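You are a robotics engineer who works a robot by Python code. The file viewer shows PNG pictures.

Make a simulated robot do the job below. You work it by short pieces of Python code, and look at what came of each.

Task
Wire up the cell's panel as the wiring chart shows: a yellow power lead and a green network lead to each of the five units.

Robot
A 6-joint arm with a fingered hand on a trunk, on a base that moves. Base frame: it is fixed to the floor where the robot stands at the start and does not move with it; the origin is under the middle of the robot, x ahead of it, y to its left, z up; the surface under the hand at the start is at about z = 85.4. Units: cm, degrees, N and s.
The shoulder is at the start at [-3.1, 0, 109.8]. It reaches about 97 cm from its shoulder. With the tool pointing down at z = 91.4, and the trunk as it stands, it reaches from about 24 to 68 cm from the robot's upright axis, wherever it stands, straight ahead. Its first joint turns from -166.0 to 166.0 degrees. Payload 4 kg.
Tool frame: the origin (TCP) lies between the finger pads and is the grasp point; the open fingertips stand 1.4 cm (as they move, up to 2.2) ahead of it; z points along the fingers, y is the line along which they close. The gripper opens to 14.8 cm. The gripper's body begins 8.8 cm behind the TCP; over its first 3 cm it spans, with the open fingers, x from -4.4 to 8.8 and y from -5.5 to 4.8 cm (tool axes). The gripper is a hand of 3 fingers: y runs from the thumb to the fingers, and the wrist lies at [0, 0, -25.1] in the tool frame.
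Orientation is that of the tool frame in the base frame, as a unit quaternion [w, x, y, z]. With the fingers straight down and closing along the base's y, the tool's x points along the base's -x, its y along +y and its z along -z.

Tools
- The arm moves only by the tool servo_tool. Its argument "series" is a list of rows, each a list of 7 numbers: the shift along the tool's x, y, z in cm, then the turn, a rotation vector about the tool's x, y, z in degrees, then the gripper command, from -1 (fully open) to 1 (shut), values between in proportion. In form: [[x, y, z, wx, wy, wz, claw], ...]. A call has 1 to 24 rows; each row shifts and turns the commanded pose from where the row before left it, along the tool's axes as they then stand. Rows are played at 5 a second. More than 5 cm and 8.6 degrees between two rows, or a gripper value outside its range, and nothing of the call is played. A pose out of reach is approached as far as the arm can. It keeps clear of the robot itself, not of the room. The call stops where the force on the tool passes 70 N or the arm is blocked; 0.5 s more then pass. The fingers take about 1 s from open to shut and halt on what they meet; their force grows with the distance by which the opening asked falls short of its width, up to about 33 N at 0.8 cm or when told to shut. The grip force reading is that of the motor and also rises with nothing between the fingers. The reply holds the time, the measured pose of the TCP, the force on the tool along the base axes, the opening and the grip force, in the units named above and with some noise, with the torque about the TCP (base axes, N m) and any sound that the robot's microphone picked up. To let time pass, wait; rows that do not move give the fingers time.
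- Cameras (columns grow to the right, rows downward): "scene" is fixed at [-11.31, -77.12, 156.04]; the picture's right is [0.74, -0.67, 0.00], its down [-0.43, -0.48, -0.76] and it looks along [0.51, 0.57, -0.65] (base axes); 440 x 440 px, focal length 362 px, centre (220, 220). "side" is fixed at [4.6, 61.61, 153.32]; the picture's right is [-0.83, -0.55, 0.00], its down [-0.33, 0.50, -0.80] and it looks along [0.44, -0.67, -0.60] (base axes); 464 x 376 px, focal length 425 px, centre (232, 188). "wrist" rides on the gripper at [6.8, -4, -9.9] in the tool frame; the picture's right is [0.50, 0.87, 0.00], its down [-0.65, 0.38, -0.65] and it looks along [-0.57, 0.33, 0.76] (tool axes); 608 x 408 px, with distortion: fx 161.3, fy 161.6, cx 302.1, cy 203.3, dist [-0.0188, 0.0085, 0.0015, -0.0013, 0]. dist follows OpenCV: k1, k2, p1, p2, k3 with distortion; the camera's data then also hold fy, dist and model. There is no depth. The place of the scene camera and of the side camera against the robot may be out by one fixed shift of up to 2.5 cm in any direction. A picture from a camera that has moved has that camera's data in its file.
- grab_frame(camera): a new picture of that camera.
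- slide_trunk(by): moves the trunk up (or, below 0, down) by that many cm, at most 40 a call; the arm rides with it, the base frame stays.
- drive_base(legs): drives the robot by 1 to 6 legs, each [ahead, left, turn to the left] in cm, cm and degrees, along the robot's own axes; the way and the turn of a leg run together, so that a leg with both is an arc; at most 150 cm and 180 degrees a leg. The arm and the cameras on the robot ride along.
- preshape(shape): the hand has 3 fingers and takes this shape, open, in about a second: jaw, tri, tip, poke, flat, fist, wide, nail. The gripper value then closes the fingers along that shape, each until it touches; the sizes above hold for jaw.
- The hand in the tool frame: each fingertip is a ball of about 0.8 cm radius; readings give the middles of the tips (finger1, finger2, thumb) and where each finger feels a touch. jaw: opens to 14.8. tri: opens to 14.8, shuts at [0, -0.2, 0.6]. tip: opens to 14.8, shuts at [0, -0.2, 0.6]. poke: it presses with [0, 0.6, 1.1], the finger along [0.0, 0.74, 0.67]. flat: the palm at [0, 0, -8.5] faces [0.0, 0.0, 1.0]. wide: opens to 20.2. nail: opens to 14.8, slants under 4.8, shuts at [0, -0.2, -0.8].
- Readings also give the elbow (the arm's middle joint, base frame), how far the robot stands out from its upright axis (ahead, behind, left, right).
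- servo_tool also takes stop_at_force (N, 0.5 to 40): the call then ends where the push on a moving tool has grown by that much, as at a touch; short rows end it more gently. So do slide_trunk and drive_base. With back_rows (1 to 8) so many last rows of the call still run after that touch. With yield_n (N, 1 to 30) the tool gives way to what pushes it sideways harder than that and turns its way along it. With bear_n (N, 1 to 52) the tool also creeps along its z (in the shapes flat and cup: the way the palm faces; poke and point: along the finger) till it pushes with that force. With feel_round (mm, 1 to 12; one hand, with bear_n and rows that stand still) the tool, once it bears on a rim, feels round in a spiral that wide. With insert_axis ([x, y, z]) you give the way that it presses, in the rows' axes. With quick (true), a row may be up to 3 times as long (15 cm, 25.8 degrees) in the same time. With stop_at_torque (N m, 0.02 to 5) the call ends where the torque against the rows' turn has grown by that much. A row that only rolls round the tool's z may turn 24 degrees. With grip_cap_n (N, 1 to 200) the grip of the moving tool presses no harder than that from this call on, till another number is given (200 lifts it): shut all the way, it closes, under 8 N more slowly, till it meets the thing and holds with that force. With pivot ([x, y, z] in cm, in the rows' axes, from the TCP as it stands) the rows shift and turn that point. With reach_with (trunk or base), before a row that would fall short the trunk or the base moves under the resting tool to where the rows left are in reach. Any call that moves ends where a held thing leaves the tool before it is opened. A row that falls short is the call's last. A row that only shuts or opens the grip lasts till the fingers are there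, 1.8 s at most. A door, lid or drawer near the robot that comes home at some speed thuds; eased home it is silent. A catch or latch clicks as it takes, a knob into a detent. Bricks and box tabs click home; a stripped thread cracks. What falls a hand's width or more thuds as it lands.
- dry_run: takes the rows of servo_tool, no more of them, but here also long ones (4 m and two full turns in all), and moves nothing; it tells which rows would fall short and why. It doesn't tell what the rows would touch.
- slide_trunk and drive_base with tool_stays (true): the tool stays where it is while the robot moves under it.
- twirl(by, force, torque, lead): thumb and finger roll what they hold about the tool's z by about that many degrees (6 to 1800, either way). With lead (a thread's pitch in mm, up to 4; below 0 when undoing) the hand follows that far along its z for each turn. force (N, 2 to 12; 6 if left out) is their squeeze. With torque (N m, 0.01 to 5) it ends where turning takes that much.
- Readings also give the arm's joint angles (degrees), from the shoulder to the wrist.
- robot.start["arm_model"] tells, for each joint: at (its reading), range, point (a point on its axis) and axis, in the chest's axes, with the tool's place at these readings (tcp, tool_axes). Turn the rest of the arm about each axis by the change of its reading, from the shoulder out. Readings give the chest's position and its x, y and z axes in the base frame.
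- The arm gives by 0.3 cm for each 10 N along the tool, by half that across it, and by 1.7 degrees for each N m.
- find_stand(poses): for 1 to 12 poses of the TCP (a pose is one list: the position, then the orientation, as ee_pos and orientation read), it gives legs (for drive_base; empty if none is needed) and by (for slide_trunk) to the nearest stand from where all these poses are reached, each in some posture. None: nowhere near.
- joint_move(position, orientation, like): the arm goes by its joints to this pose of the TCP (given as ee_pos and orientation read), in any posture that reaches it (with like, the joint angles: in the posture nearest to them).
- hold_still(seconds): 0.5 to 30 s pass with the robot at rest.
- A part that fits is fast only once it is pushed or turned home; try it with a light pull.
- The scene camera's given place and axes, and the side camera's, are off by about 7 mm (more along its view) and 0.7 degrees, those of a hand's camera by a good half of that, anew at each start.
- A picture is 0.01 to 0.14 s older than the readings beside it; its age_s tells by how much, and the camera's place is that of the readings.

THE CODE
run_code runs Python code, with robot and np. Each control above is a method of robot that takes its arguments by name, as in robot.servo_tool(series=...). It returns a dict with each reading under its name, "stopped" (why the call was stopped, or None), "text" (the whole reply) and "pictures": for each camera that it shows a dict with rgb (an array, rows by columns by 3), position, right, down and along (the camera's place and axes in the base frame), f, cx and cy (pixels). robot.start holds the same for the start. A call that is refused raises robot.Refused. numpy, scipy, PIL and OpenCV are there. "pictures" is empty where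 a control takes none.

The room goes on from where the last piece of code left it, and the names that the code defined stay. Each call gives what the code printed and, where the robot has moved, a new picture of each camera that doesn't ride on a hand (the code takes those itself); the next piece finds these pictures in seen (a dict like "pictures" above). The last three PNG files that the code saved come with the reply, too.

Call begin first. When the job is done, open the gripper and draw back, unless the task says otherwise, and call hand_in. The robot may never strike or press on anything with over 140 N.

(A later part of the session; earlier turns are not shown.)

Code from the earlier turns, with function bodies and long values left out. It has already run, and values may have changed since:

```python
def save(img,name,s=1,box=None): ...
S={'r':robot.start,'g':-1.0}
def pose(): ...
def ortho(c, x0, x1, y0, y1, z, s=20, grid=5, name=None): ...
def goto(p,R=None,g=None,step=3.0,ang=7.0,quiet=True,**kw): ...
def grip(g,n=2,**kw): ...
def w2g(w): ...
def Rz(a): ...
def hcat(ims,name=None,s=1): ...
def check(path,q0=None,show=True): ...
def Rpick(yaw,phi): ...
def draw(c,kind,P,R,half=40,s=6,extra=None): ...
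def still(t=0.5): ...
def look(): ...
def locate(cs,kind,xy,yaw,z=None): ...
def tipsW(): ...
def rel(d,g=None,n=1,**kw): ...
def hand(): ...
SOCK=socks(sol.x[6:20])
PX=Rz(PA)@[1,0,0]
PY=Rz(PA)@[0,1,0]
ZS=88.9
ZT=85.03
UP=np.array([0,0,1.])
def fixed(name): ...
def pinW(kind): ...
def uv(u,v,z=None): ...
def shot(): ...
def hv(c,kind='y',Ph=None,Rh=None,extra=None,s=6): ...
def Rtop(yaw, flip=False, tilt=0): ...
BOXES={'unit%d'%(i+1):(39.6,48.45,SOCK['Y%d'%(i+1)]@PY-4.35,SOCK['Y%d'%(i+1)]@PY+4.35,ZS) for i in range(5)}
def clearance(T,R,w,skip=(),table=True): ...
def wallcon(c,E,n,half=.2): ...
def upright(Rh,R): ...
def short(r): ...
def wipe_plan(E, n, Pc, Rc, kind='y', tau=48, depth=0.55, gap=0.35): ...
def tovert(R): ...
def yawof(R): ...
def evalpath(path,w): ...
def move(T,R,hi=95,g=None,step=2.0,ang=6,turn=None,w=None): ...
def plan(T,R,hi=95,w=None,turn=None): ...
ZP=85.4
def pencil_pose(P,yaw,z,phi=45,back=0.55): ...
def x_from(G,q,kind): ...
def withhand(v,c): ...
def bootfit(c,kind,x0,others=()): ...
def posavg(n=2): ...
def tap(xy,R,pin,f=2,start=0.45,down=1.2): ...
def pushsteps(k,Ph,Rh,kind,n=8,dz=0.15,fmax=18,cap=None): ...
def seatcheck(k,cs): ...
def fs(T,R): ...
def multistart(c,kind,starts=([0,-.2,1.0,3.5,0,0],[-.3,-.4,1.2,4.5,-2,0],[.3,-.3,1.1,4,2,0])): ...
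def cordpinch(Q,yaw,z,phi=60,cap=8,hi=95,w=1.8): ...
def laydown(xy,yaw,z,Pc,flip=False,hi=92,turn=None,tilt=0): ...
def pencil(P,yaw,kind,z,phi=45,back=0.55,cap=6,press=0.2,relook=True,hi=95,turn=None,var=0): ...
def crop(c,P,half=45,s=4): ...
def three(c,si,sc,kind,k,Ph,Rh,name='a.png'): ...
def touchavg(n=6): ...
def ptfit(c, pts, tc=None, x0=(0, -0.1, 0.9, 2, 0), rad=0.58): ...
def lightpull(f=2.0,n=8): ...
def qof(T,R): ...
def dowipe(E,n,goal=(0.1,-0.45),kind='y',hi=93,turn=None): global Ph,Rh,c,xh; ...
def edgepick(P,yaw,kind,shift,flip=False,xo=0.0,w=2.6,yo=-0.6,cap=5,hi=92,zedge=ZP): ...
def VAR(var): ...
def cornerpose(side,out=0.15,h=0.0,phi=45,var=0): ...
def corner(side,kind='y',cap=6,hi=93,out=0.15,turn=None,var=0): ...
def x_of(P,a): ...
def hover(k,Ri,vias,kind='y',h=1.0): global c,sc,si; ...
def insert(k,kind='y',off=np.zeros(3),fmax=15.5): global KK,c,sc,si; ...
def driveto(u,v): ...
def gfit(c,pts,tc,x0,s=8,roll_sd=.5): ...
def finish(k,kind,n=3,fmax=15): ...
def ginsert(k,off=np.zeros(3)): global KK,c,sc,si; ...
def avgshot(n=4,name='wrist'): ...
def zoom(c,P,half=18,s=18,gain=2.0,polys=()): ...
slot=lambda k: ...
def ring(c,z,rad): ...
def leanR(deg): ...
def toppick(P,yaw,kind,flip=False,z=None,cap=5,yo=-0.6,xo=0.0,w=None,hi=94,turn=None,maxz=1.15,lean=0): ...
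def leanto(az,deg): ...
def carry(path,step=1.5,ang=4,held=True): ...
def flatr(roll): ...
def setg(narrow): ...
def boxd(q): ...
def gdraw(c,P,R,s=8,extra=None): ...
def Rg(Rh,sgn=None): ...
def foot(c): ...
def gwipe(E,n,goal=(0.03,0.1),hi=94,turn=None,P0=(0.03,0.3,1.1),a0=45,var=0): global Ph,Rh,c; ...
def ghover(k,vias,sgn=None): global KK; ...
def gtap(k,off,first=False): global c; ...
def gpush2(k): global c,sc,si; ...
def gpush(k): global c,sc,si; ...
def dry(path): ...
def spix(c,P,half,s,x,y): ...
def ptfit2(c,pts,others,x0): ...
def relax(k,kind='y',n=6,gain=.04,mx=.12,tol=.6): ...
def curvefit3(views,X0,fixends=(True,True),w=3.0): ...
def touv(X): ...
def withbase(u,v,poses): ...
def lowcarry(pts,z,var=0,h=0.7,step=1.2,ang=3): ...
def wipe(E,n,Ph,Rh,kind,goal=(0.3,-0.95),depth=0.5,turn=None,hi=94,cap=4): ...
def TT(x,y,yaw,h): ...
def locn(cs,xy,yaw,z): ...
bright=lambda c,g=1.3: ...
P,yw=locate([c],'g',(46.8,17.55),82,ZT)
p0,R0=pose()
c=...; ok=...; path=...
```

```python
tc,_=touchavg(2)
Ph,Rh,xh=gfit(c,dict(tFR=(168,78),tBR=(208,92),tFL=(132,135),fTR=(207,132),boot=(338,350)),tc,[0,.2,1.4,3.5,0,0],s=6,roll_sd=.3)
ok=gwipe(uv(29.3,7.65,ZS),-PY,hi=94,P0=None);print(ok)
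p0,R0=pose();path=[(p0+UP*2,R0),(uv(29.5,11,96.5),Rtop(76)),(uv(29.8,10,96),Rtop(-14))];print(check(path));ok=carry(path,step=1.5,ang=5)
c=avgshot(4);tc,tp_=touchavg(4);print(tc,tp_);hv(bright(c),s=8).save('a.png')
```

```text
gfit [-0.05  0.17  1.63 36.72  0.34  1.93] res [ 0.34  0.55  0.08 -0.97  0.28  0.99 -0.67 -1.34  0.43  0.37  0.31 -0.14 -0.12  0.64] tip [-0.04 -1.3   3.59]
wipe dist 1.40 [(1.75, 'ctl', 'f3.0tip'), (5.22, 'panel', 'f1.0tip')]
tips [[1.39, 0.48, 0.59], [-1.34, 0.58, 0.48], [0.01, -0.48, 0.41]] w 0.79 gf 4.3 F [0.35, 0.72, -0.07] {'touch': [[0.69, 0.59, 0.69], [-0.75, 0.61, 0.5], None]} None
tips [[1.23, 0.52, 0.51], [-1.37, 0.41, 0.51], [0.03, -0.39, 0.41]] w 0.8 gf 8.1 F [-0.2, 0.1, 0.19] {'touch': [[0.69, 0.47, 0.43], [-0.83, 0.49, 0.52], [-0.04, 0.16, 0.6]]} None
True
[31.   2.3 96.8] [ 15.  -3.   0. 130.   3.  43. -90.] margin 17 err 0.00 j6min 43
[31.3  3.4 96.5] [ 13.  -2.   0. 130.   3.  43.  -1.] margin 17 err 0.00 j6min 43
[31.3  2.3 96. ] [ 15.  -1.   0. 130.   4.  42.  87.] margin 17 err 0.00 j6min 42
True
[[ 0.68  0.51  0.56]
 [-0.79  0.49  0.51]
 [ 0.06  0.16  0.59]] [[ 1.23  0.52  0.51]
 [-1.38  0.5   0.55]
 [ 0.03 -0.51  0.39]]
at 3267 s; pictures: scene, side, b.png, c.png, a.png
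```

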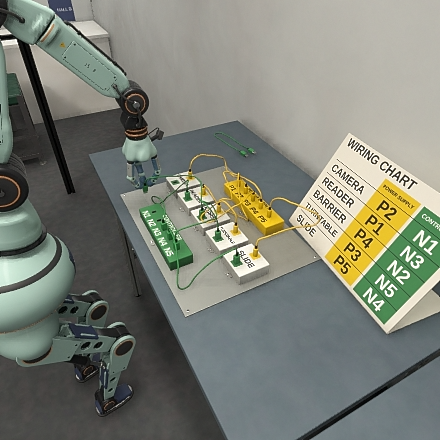

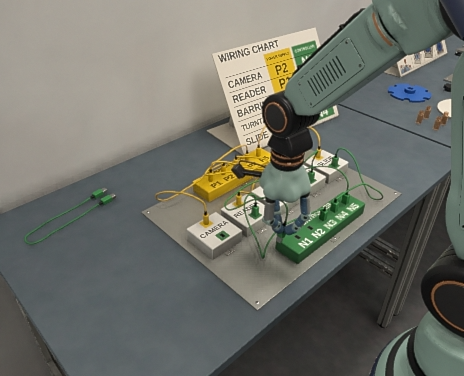

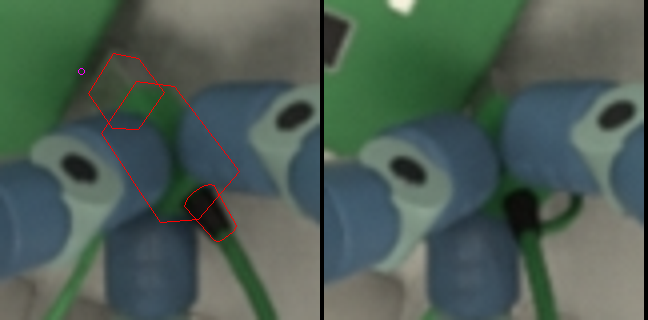

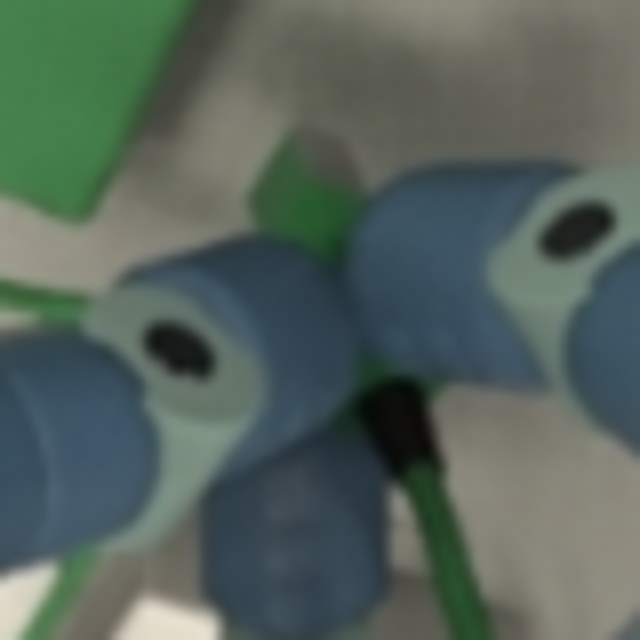

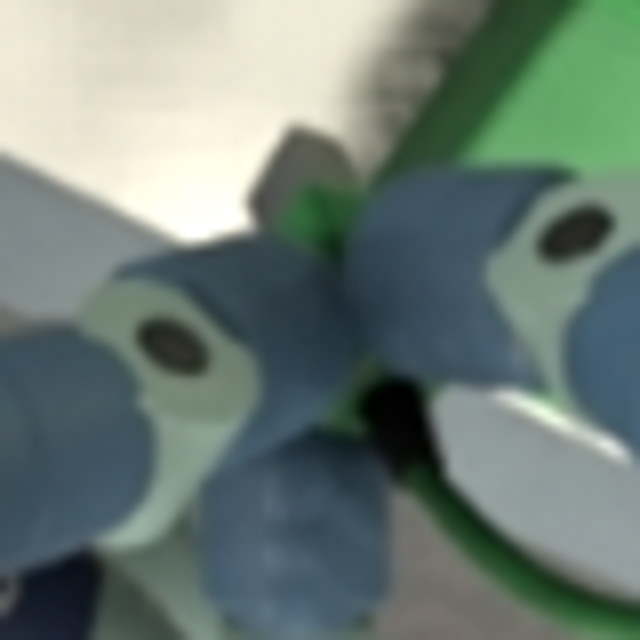

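```python
Ph,Rh,xh=gfit(c,dict(tFR=(294,122),tBR=(345,143),tFL=(246,202),fTR=(316,180),rTL=(322,425),boot=(418,468)),tc,[0,.4,1.7,1.8,0,0],roll_sd=.3)
gdraw(bright(c),Ph,Rh).save('b.png')
Ri=Rg(Rh);T=SOCK['N2']-Ri@(Ph+2.45*Rh[:,0]);print(Ri@[0,-1,0],qof(T,Ri),qof(T+UP*5,Ri))
ghover('N2',[uv(29.5,6,97.5)]);save(c['rgb'],'c.png',2)
```

```text
gfit [-0.07  0.43  1.74 18.47 -0.96 -0.08] res [-0.19  0.49  0.62  0.25  0.2  -0.17 -0.63 -1.22 -1.49  0.9   0.86 -0.18  0.25  0.45  0.48 -0.03] tip [-0.11 -0.35  4.07]
[ 0.24  0.92 -0.32] (array([ 17.,   4.,   0., 133., -28.,  35., 111.]), np.float64(0.0), 14) (array([ 17.,  -2.,   0., 130., -23.,  43., 105.]), np.float64(0.0), 17)
[(0.99, 'ctl', 'f3.0tip'), (3.12, 'N3', 'f2.0tip')] (array([ 17.,   4.,   0., 133., -28.,  35., 111.]), np.float64(0.0), 14)
tips [[1.31, 0.38, 0.53], [-1.26, 0.43, 0.53], [0.01, -0.37, 0.47]] w 0.66 gf 7.8 F [-0.01, 0.13, -0.17] {'touch': [[0.68, 0.39, 0.62], [-0.78, 0.42, 0.58], [0.0, 0.14, 0.7]]} None
sockoff [0.  0.1 0. ]
tap at [0. 0.] -> tip off [ 0.04  0.11 -0.04] F [-0.11 -0.18  0.85] stopped
at 3278 s; pictures: scene, side, b.png, a.png, c.png
```

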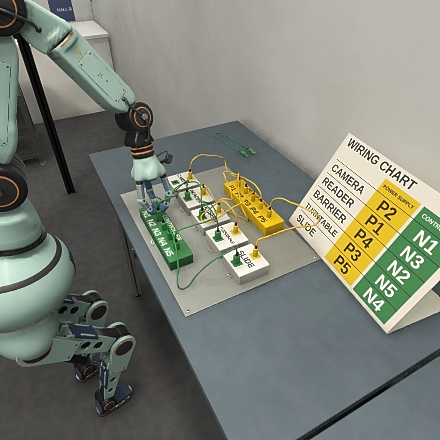

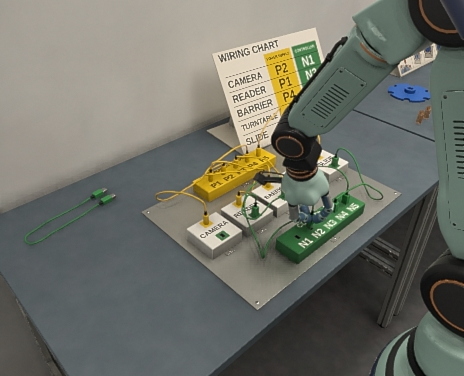

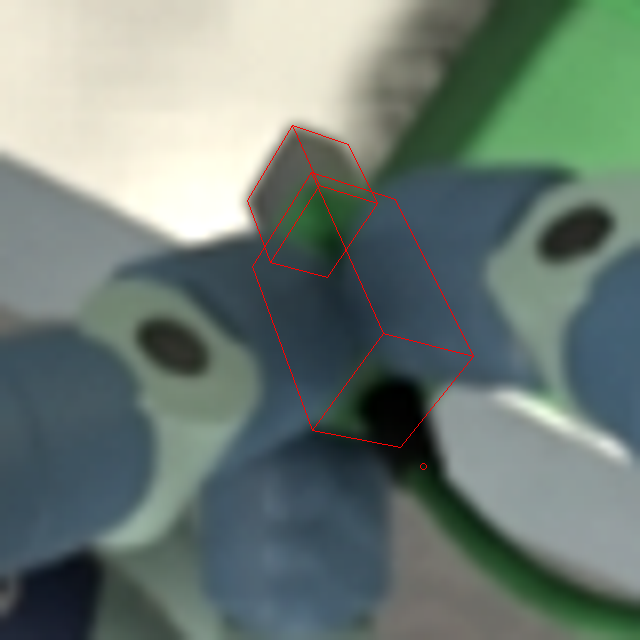

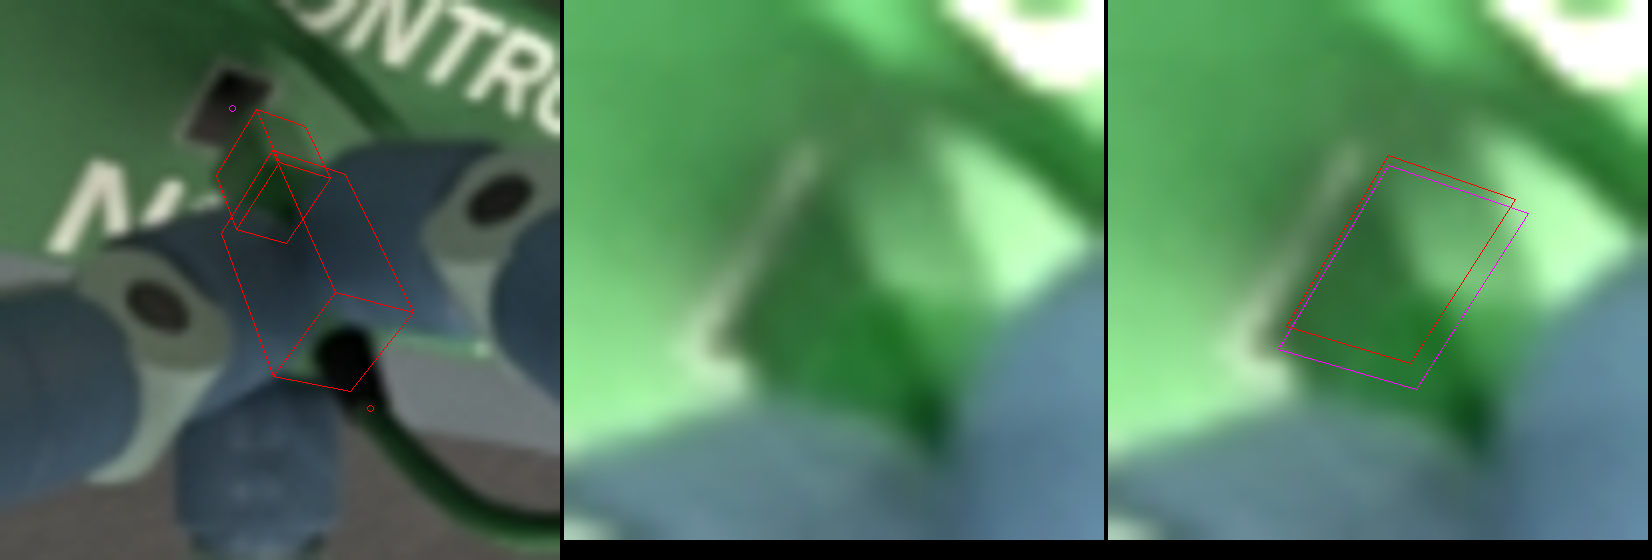

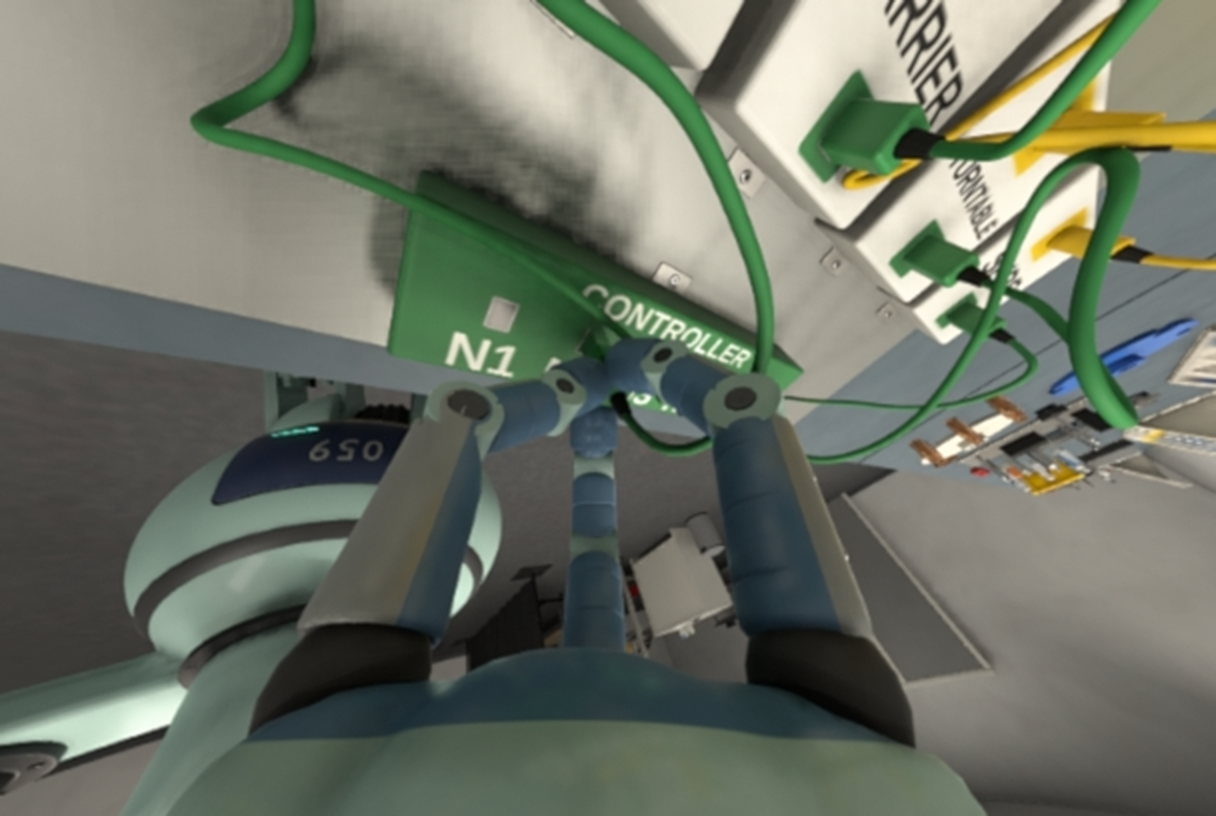

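```python
gtap('N2',-PX*.12+PY*.12)
```

```text
tap at [-0.12  0.12] -> tip off [0.17 0.05 0.  ] F [-0.21  0.16  0.71] stopped
at 3284 s; pictures: scene, side, a.png
```

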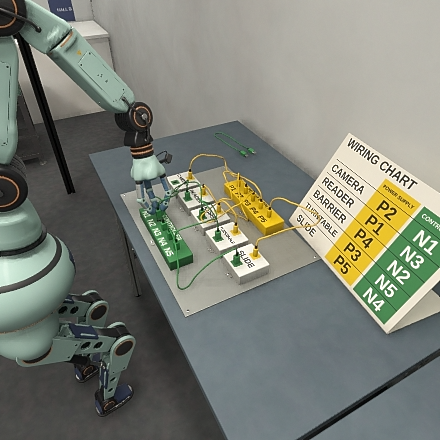

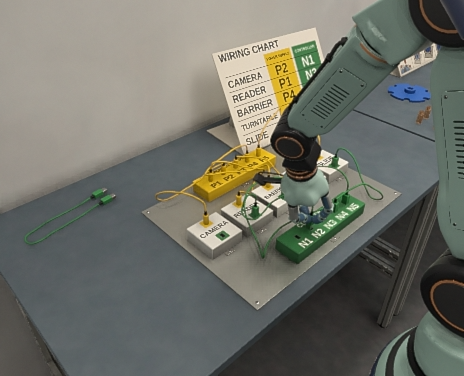

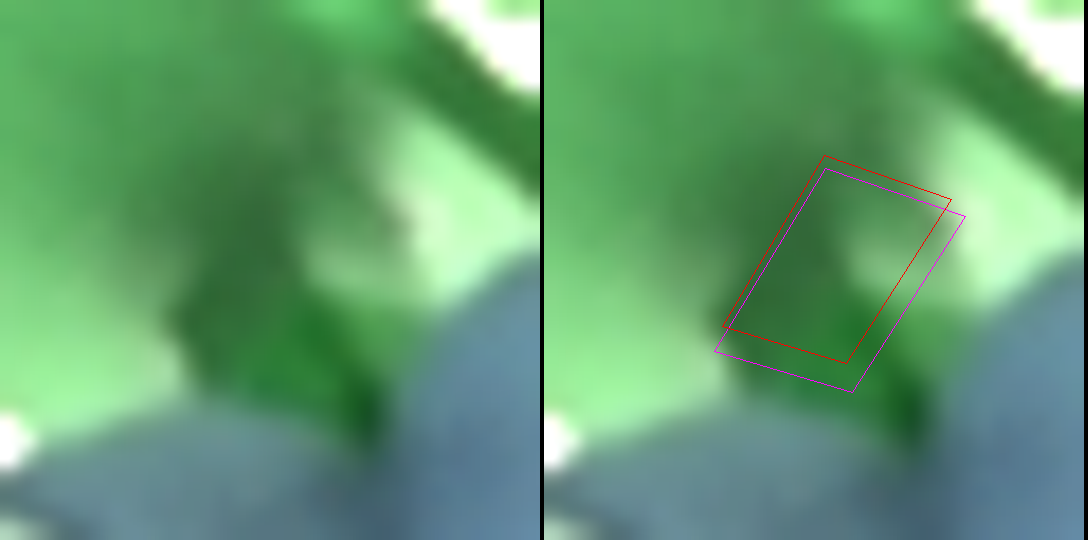

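```python
gtap('N2',-PX*.25+PY*.0)
```

```text
tap at [-0.25 -0.  ] -> tip off [ 0.   -0.02 -0.12] F [0.02 0.19 0.48] stopped
at 3290 s; pictures: scene, side, a.png
```

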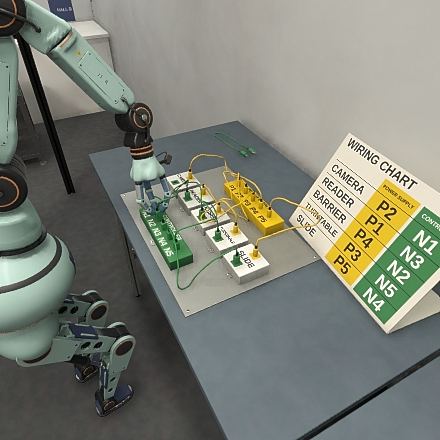

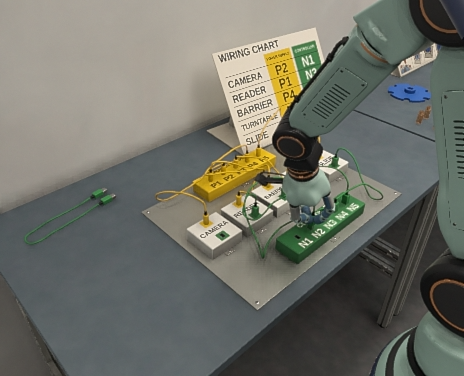

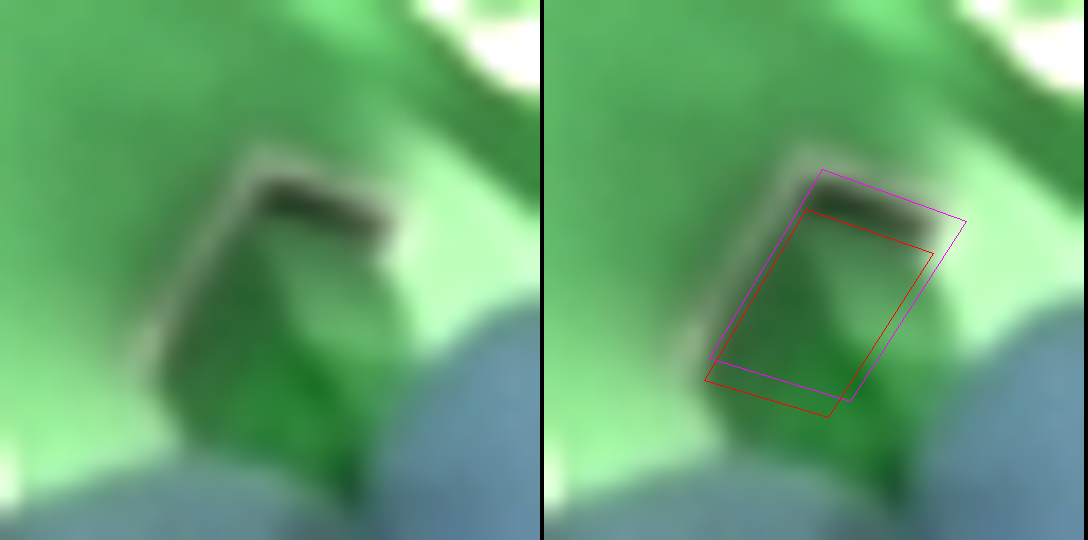

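```python
gtap('N2',-PX*.10+PY*.02)
```

```text
tap at [-0.1   0.02] -> tip off [ 0.02  0.08 -0.04] F [ 0.15 -0.06  0.57] stopped
at 3294 s; pictures: scene, side, a.png
```

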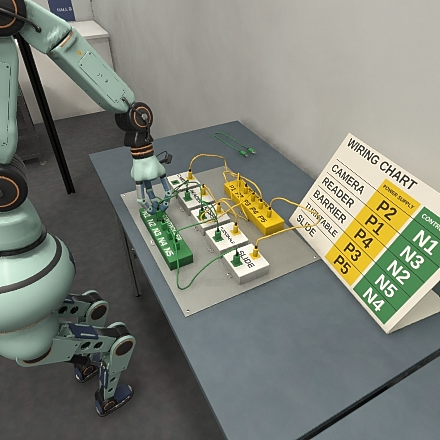

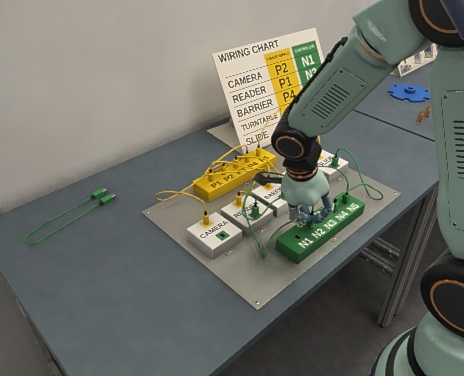

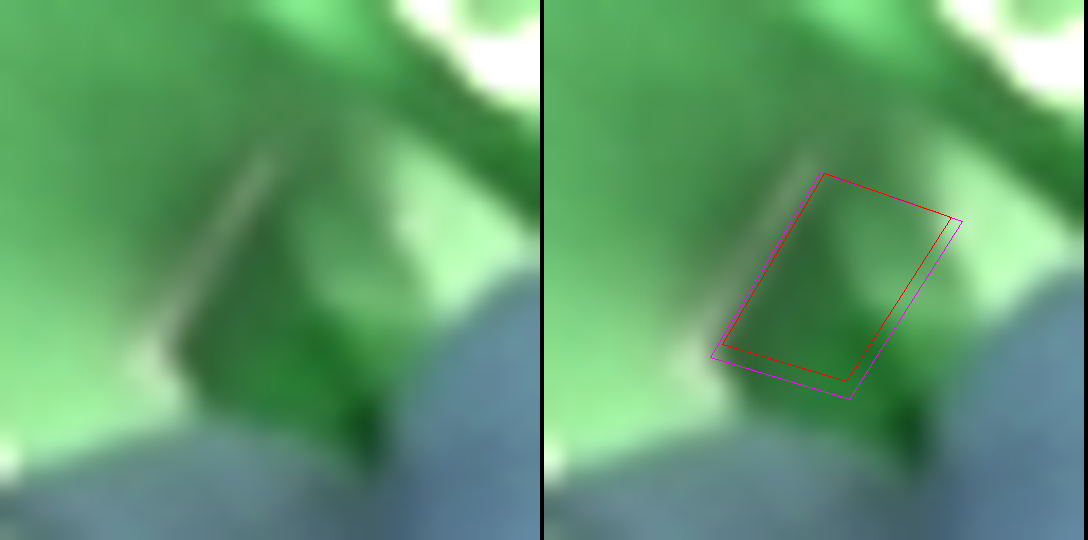

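```python
def slidein(k,d,n=4):
    global c
    ims=[];z0=np.mean([(still(),pinW('g')[2])[1] for i in range(2)])
    for i in range(n):
        rel(UP*.12);rel(d);r=rel(-UP*.6,None,8,stop_at_force=1.8);still();z=np.mean([(still(),pinW('g')[2])[1] for j in range(2)]);c=avgshot(3)
        print(i,touv(pinW('g')-SOCK[k]),'dz %.2f'%(z-z0),touv(S['r']['mean force']),'stopped' if r['stopped'] else 'RAN');ims.append(zoom(c,SOCK[k],15,14,2.4 if k[0]=='N' else 1.5))
        if z-z0<-.2: break
    hcat(ims,'a.png')
slidein('N2',-PX*.06,3)
```

```text
0 [-0.05 -0.02 -0.28] dz -0.25 [ 0.37 -0.11 -0.37] stopped
at 3300 s; pictures: scene, side, a.png
```

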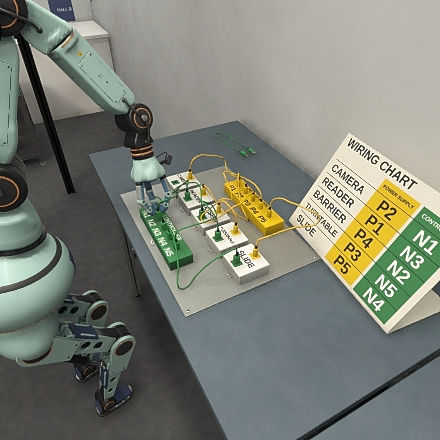

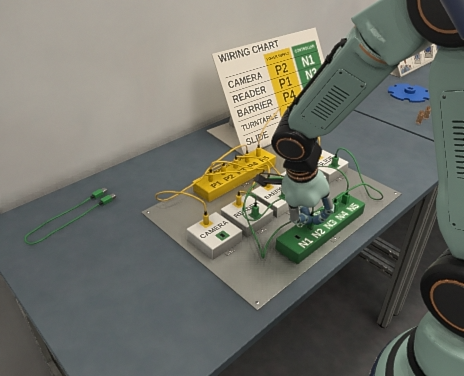

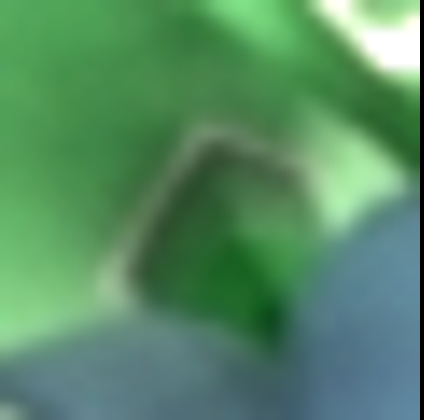

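```python
print(gpush('N2'));save(c['rgb'],'c.png',2)
```

```text
tip [ 0.04 -0.13 -0.3 ] F [-0.35 -0.12  1.99] gf 8.3 tips [ 1.27  0.45  0.62 -1.26  0.43  0.53 -0.04 -0.32  0.2 ] []
tip [-0.1   0.04 -0.51] F [-0.55  0.38  4.17] gf 8.3 tips [ 1.27  0.45  0.62 -1.26  0.43  0.53 -0.04 -0.32  0.2 ] []
tip [-0.1   0.03 -0.57] F [-0.68  0.43  2.98] gf 8.1 tips [ 1.27  0.45  0.62 -1.26  0.43  0.53 -0.04 -0.32  0.2 ] []
tip [ 0.04  0.14 -0.73] F [-1.2   0.29  5.76] gf 7.9 tips [ 1.27  0.45  0.62 -1.26  0.43  0.53  0.02 -0.19  0.25] []
tip [ 0.01  0.14 -0.91] F [-0.2   0.98  8.16] gf 8.6 tips [ 1.34  0.38  0.48 -1.26  0.43  0.53  0.02 -0.19  0.25] []
deep 0.91
tip [-0.04 -0.02 -1.09] F [-0.4   0.89  9.6 ] gf 12.5 tips [ 1.15  0.44  0.5  -1.26  0.43  0.53  0.02 -0.19  0.25] []
tip [-0.15  0.12 -1.24] F [0.76 0.73 8.86] gf 11.8 tips [ 1.15  0.44  0.5  -1.29  0.48  0.49  0.02 -0.19  0.25] []
tip [ 0.02  0.07 -1.46] F [-0.53  1.27  8.98] gf 12.2 tips [ 1.15  0.44  0.5  -1.26  0.47  0.36  0.02 -0.19  0.25] ['heard: snap']
tip [-0.06  0.16 -1.54] F [-0.4   0.6  10.26] gf 12.2 tips [ 1.15  0.44  0.5  -1.33  0.6   0.43  0.02 -0.19  0.25] []
tip [-0.04  0.04 -1.54] F [-1.43  1.17 14.71] gf 11.4 tips [ 1.15  0.44  0.5  -1.32  0.47  0.37  0.   -0.24  0.2 ] []
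tip [ 0.02  0.32 -1.71] F [-0.93  0.5  17.93] gf 11.9 tips [ 1.24  0.49  0.47 -1.32  0.47  0.37 -0.03 -0.09  0.2 ] []
pull F [-1.01, 0.79, -2.15] after 3 steps
True
at 3319 s; pictures: scene, side, a.png, c.png
```

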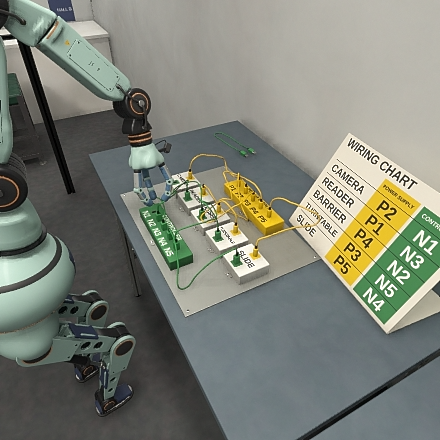

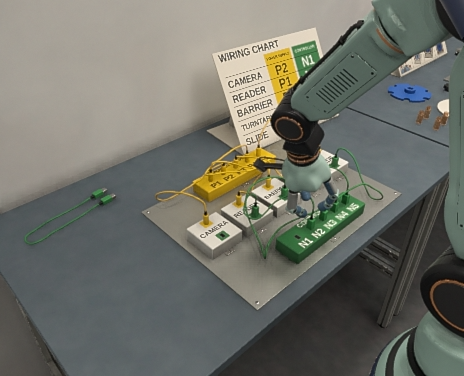

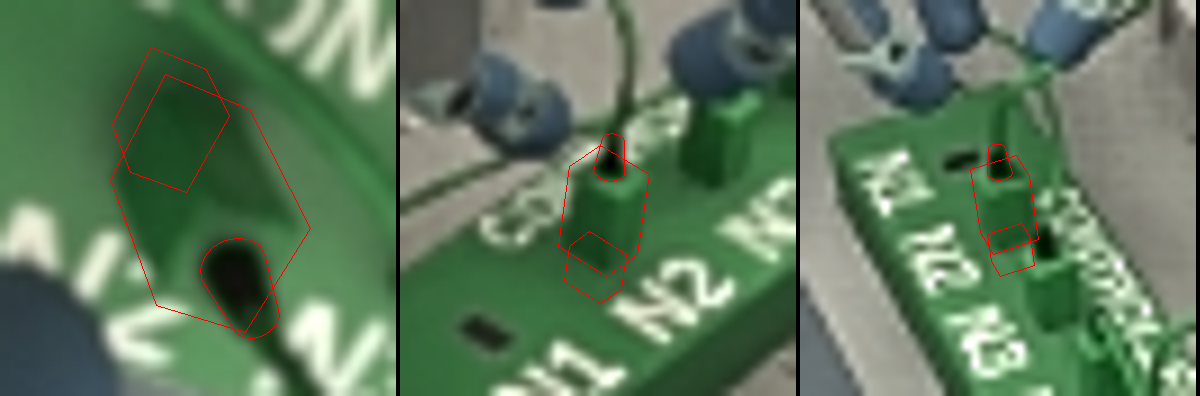

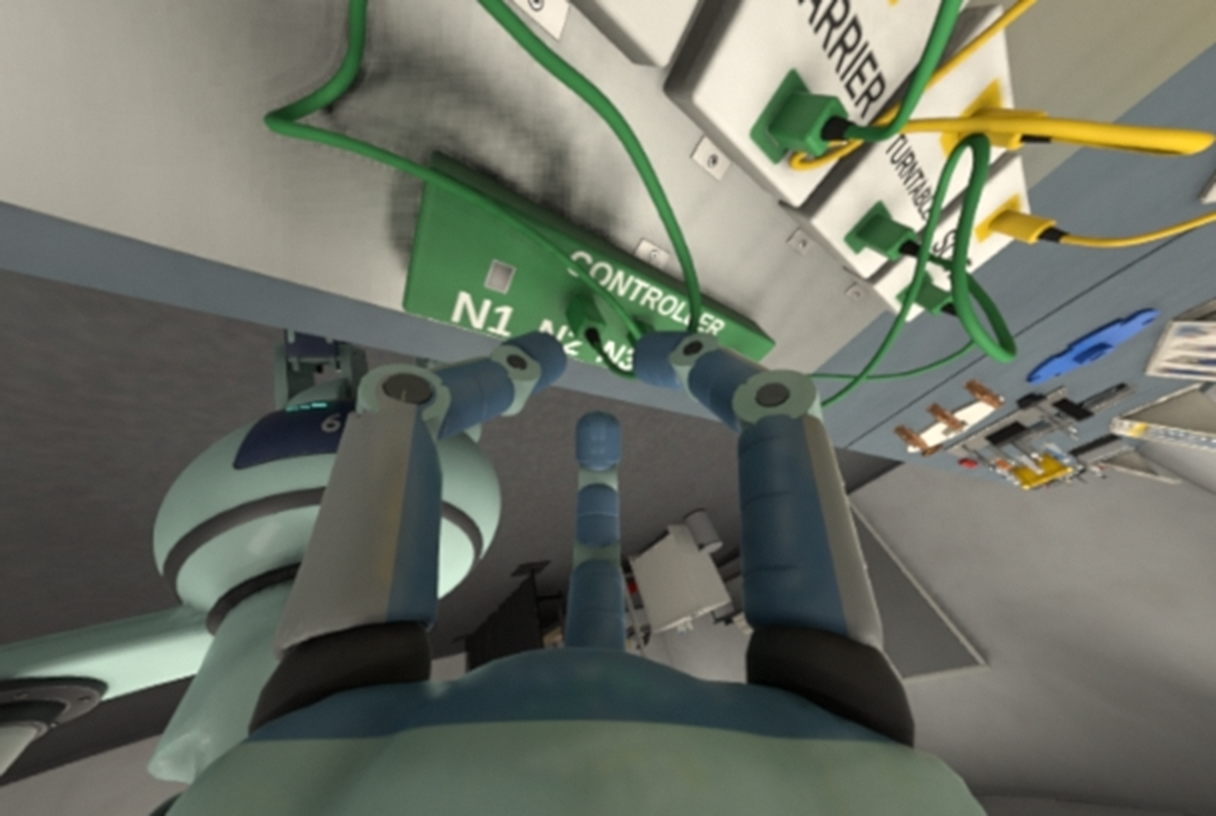

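```python
r=rel(UP*9,None,5,stop_at_force=3);hand();setg(False)
goto(np.array([33,6,108.]),Rtop(60),step=3,ang=6);driveto(12.8,17);still();print(pose()[0])
for xy in ((78.3,6.6),(82.2,6.3)):
    T,R=pencil_pose(np.array([*xy,ZT]),-97,ZT);print(qof(T,R),qof(T+UP*5,R),clearance(T,R,2.7,table=False))
move(np.array([76,5,94.]),Rtop(76),hi=106,g=w2g(7));c=avgshot(4)
P,yw=locate([c],'g',(78.3,6.6),-97,ZT);P2,y2=locate([c],'g',(82.2,6.3),-97,ZT)
hcat([ortho(c,70,88,-2,18,ZT+.6,28,2),draw(c,'g',P,Rz(yw),35,7)],'a.png')
```

```text
tips [[2.01, 1.16, 0.55], [-1.99, 1.08, 0.65], [-0.06, -2.29, 0.58]] w 2.92 gf 0.0 F [-0.5, 0.7, -0.2] {} None
base [16.69, 13.47, 0.2] uv 12.845828868335733 17.175030733172864 None
[ 48.93   9.47 107.99]
(array([ -9.,  59.,   0.,  52., -45.,  80., -57.]), np.float64(0.0), 35) (array([ -9.,  54.,   0.,  52., -45.,  83., -60.]), np.float64(0.0), 32) [(7.73, 'panel', 'f1.0'), (9.3, 'wall', 'f2.2')]
(array([ -8.,  71.,   0.,  25., -44.,  90., -68.]), np.float64(0.0), 23) (array([ -8.,  67.,   0.,  26., -44.,  93., -70.]), np.float64(0.0), 22) [(5.44, 'wall', 'f2.2'), (11.1, 'panel', 'f1.1')]
plug [77.97  7.08 85.61] yaw -100.1 rms 0.070
plug [81.72  6.45 85.61] yaw -97.6 rms 0.093
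at 3333 s; pictures: scene, side, a.png
```

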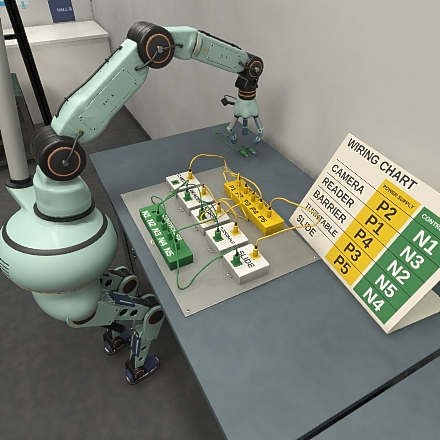

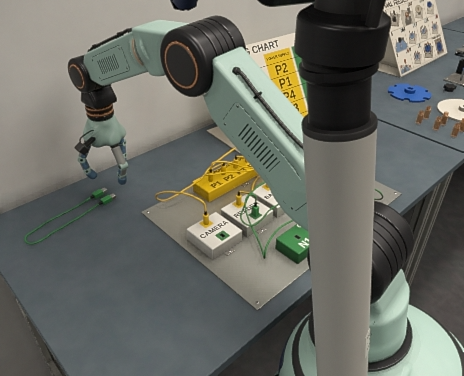

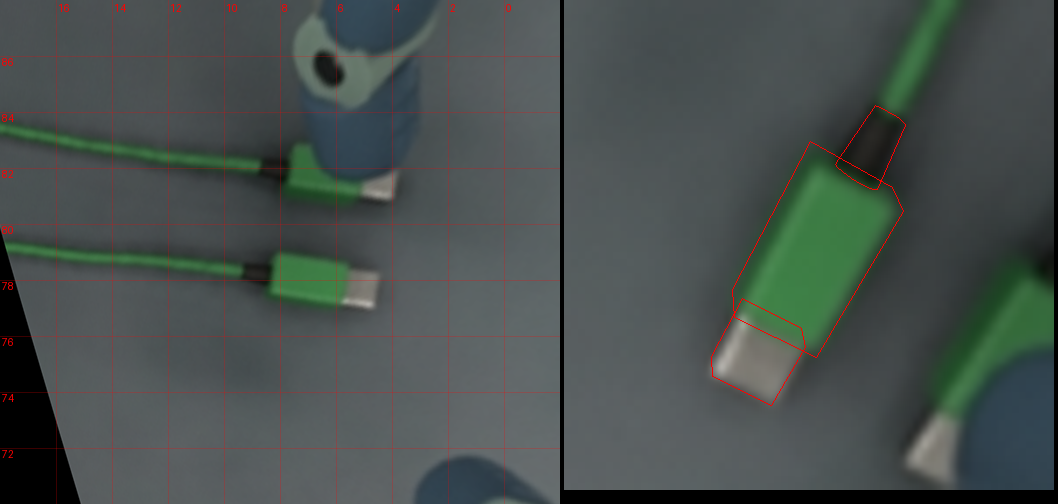

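```python
ok=toppick(P,yw,'g',flip=True,hi=92,cap=7,w=2.5,yo=-0.55);print(ok);ims=[hv(S['c0'],s=5),hv(shot(),s=5)]
if ok:
    path=[(np.array([76,9,90.]),Rtop(75)),(np.array([68,17,90.5]),Rtop(50)),(np.array([58,22,90.]),Rtop(25)),TT(50,23,20,1.0)];print(check(path,show=False),[clearance(a,b,2)[0] for a,b in path])
    ok=carry(path,step=1.5,ang=4)
    r=rel([0,0,-1.5],None,8,stop_at_force=2);print('laid: tips',tipsW()[:,2]-ZT,r.get('touch'))
    grip(w2g(2.6),3);grip(w2g(3.0),1);rel([0,0,8],None,5)
    move(np.array([72,12,97.]),Rtop(60),hi=97,g=w2g(7));c=avgshot(3);si=avgshot(2,'side');ortho(si,40,90,0,38,ZT+.4,14,5,'b.png');save(c['rgb'],'c.png',2)
hcat(ims,'a.png')
```

```text
down [0.77 0.84 0.79] [None, [-1.64, 1.16, 1.53], None]
tips [[1.29, 0.68, 0.39], [-1.42, 0.91, 0.42], [0.0, -1.81, 0.51]] w 2.1 gf 4.7 F [-0.43, 0.06, 0.41] {'touch': [[1.31, 0.22, 0.72], [-1.12, 0.44, 0.52], [-0.01, -1.19, 0.52]]} None
True
True [(4.24, 'table', 'f1.0'), (4.74, 'table', 'f1.0'), (4.24, 'table', 'f1.0'), (1.74, 'table', 'f1.0')]
laid: tips [0.87 0.89 0.88] [[1.31, 0.14, 0.66], [-1.1, 0.27, 0.56], [-0.02, -1.16, 0.55]]
at 3358 s; pictures: scene, side, b.png, c.png, a.png
```

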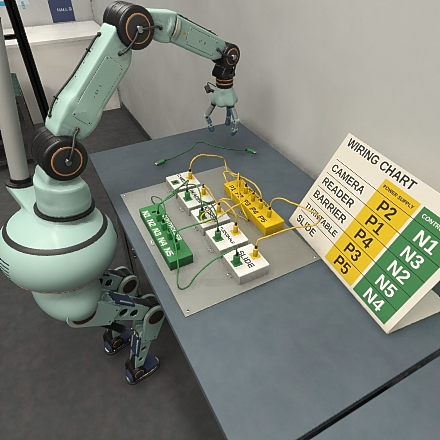

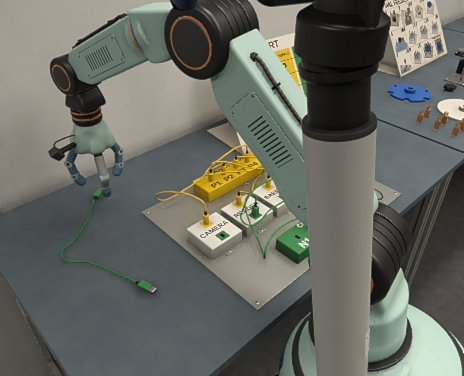

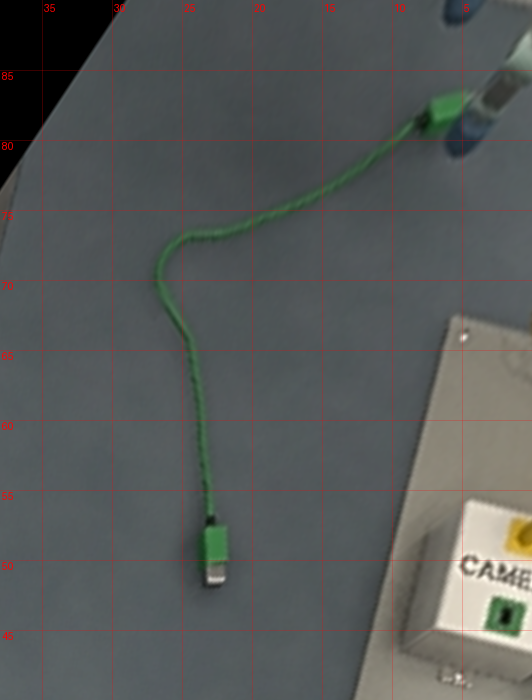

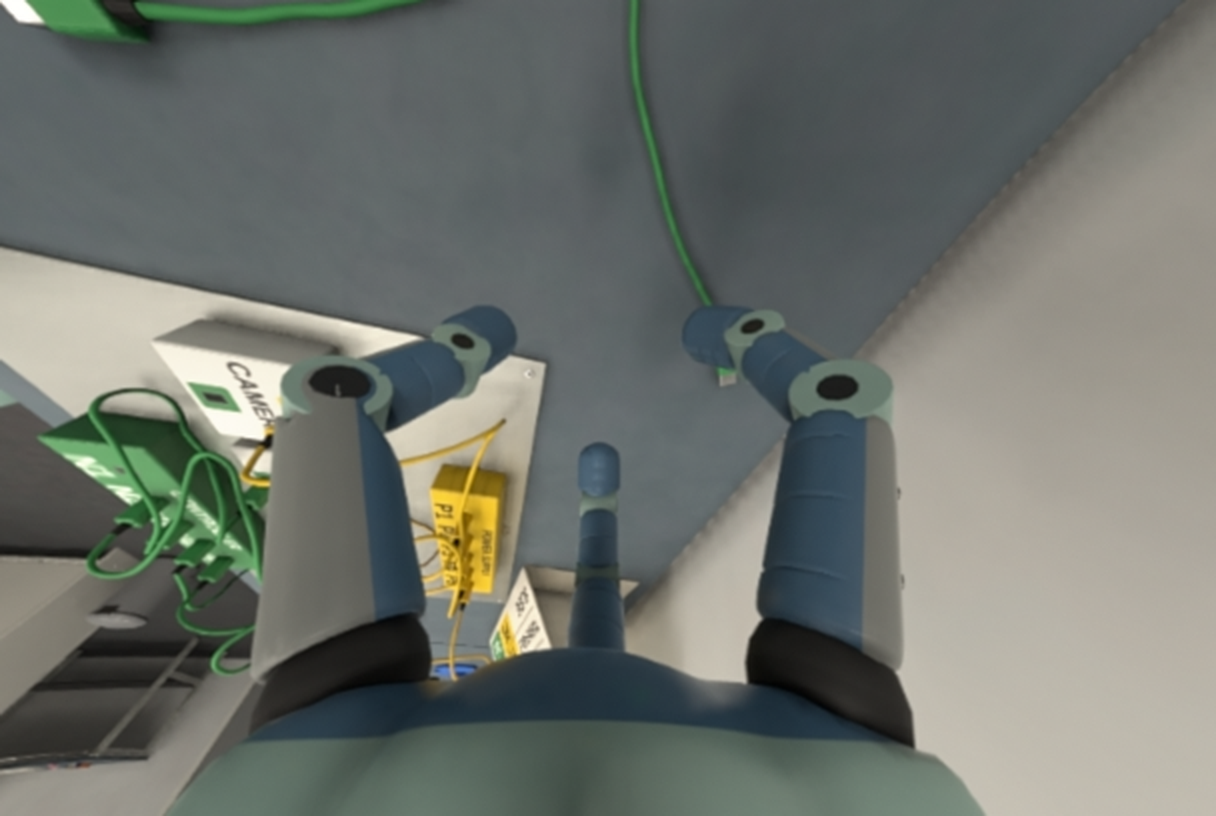

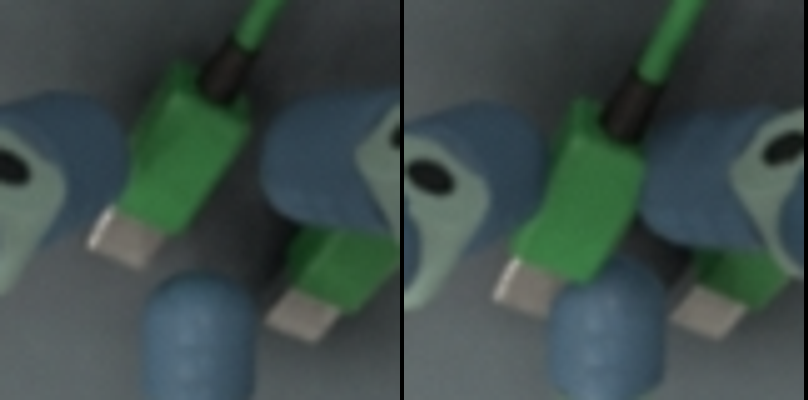

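```python
move(np.array([79,5,93.5]),Rtop(100),hi=95,g=w2g(7));c=avgshot(3);P,yw=locate([c],'g',(81.9,6.2),-78,ZT);draw(c,'g',P,Rz(yw),35,7).save('b.png')
T,R=pencil_pose(P,yw,ZT);print(qof(T,R),qof(T+UP*5,R))
ok=pencil(P,yw,'g',ZT,hi=93,cap=7);print(ok)
```

```text
plug [81.49  6.58 85.61] yaw -75.1 rms 0.075
(array([ -9.,  52.,   0.,  67., -55.,  62., -64.]), np.float64(0.0), 53) (array([ -9.,  47.,   0.,  67., -53.,  64., -68.]), np.float64(0.0), 51)
clear [(8.15, 'panel', 'f1.2'), (8.79, 'wall', 'f2.2')]
plug [81.6   6.58 85.61] yaw -74.9 rms 0.092
down [0.87 0.89 2.83] [[1.25, 1.18, 1.5], [-1.16, 1.21, 1.54], None]
tips [[1.3, 0.57, 0.62], [-1.34, 0.62, 0.54], [-0.03, -0.5, 0.56]] w 0.87 gf 7.0 F [-0.17, -0.07, 0.14] {'touch': [[0.71, 0.64, 0.66], [-0.81, 0.54, 0.55], [0.04, -0.12, 0.94]]} None
True
at 3378 s; pictures: scene, side, b.png, a.png
```

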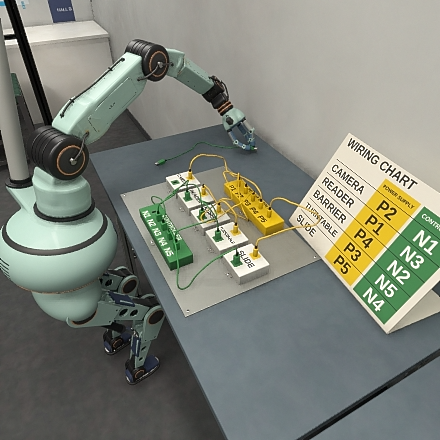

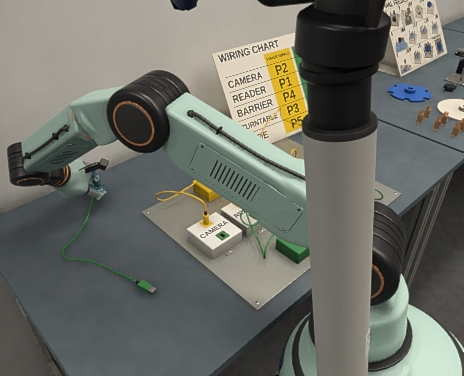

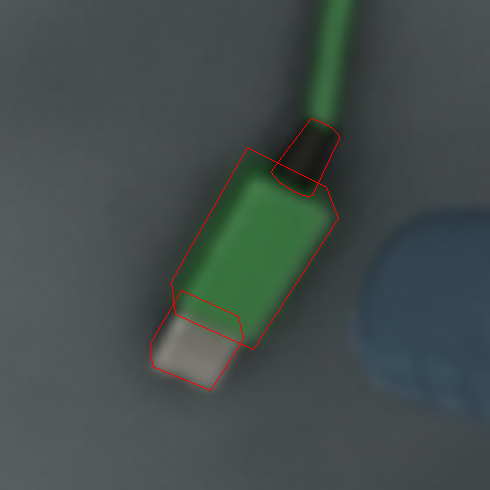

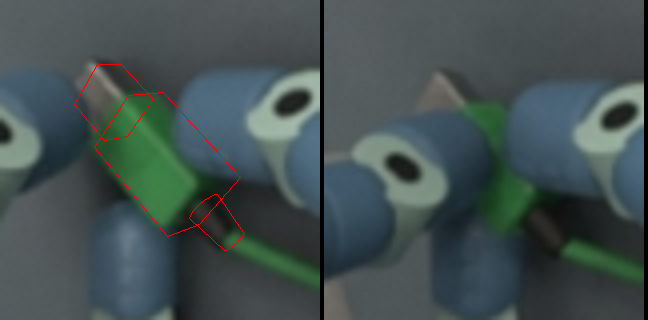

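```python
p0,R0=pose();path=[(p0+[-1,1,4],R0),(np.array([72,13,96.]),Rpick(-90,65)),(np.array([60,16,96.]),Rpick(-104,80))];print(check(path),[clearance(a,b,1)[0] for a,b in path]);ok=carry(path,step=1.5,ang=4)
if ok:
    driveto(4,13);still();hand();print(pose()[0])
    ok=gwipe(uv(42.5,BOXES['unit1'][3],ZS),-PY,hi=95,P0=(0,0.3,1.2),a0=42);print(ok)
    p0,R0=pose();path=[(p0+UP*1.5,R0),(uv(41.0,18.8,95.0),R0)];ok=carry(path,step=1.2)
    c=avgshot(4);tc,tp_=touchavg(4);print(tc,tp_);hv(c,s=8).save('a.png')
```

```text
[80.4  8.1 92.6] [-11.  45.   0.  70. -54.  65. -66.] margin 50 err 0.00 j6min 65
[72. 13. 96.] [-10.  32.   0.  79. -29.  67. -67.] margin 48 err 0.00 j6min 67
[60. 16. 96.] [ -8.  15.   0. 105. -13.  54. -59.] margin 42 err 0.00 j6min 54
True [(6.15, 'table', 'f2.0'), (9.0, 'table', 'f1.0tip'), (9.0, 'table', 'f1.0tip')]
base [7.26, 11.63, 0.0] uv 4.162480800464128 13.062857787856665 None
tips [[1.3, 0.57, 0.62], [-1.31, 0.67, 0.57], [-0.02, -0.72, 0.49]] w 0.89 gf 6.7 F [-0.05, 0.15, 0.1] {'touch': [[0.71, 0.62, 0.49], [-0.76, 0.69, 0.55], [0.03, -0.2, 0.86]]} None
[50.59 13.75 96.21]
wipe dist 1.44 [(1.2, 'unit1', 'f3.0tip'), (3.72, 'Y1', 'f3.1')]
tips [[1.3, 0.57, 0.62], [-1.43, 0.55, 0.64], [0.09, -0.5, 0.44]] w 0.85 gf 4.2 F [0.12, 1.04, -0.25] {'touch': [[0.68, 0.61, 0.61], [-0.82, 0.58, 0.53], None]} None
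tips [[1.28, 0.56, 0.52], [-1.3, 0.57, 0.52], [0.0, -0.42, 0.37]] w 0.82 gf 7.5 F [-0.03, 0.02, -0.45] {'touch': [[0.65, 0.54, 0.66], [-0.76, 0.49, 0.44], [0.02, 0.04, 0.58]]} None
True
[[ 0.7   0.49  0.57]
 [-0.82  0.52  0.52]
 [ 0.02  0.09  0.57]] [[ 1.28  0.56  0.52]
 [-1.3   0.57  0.52]
 [ 0.   -0.42  0.37]]
at 3401 s; pictures: scene, side, b.png, c.png, a.png
```

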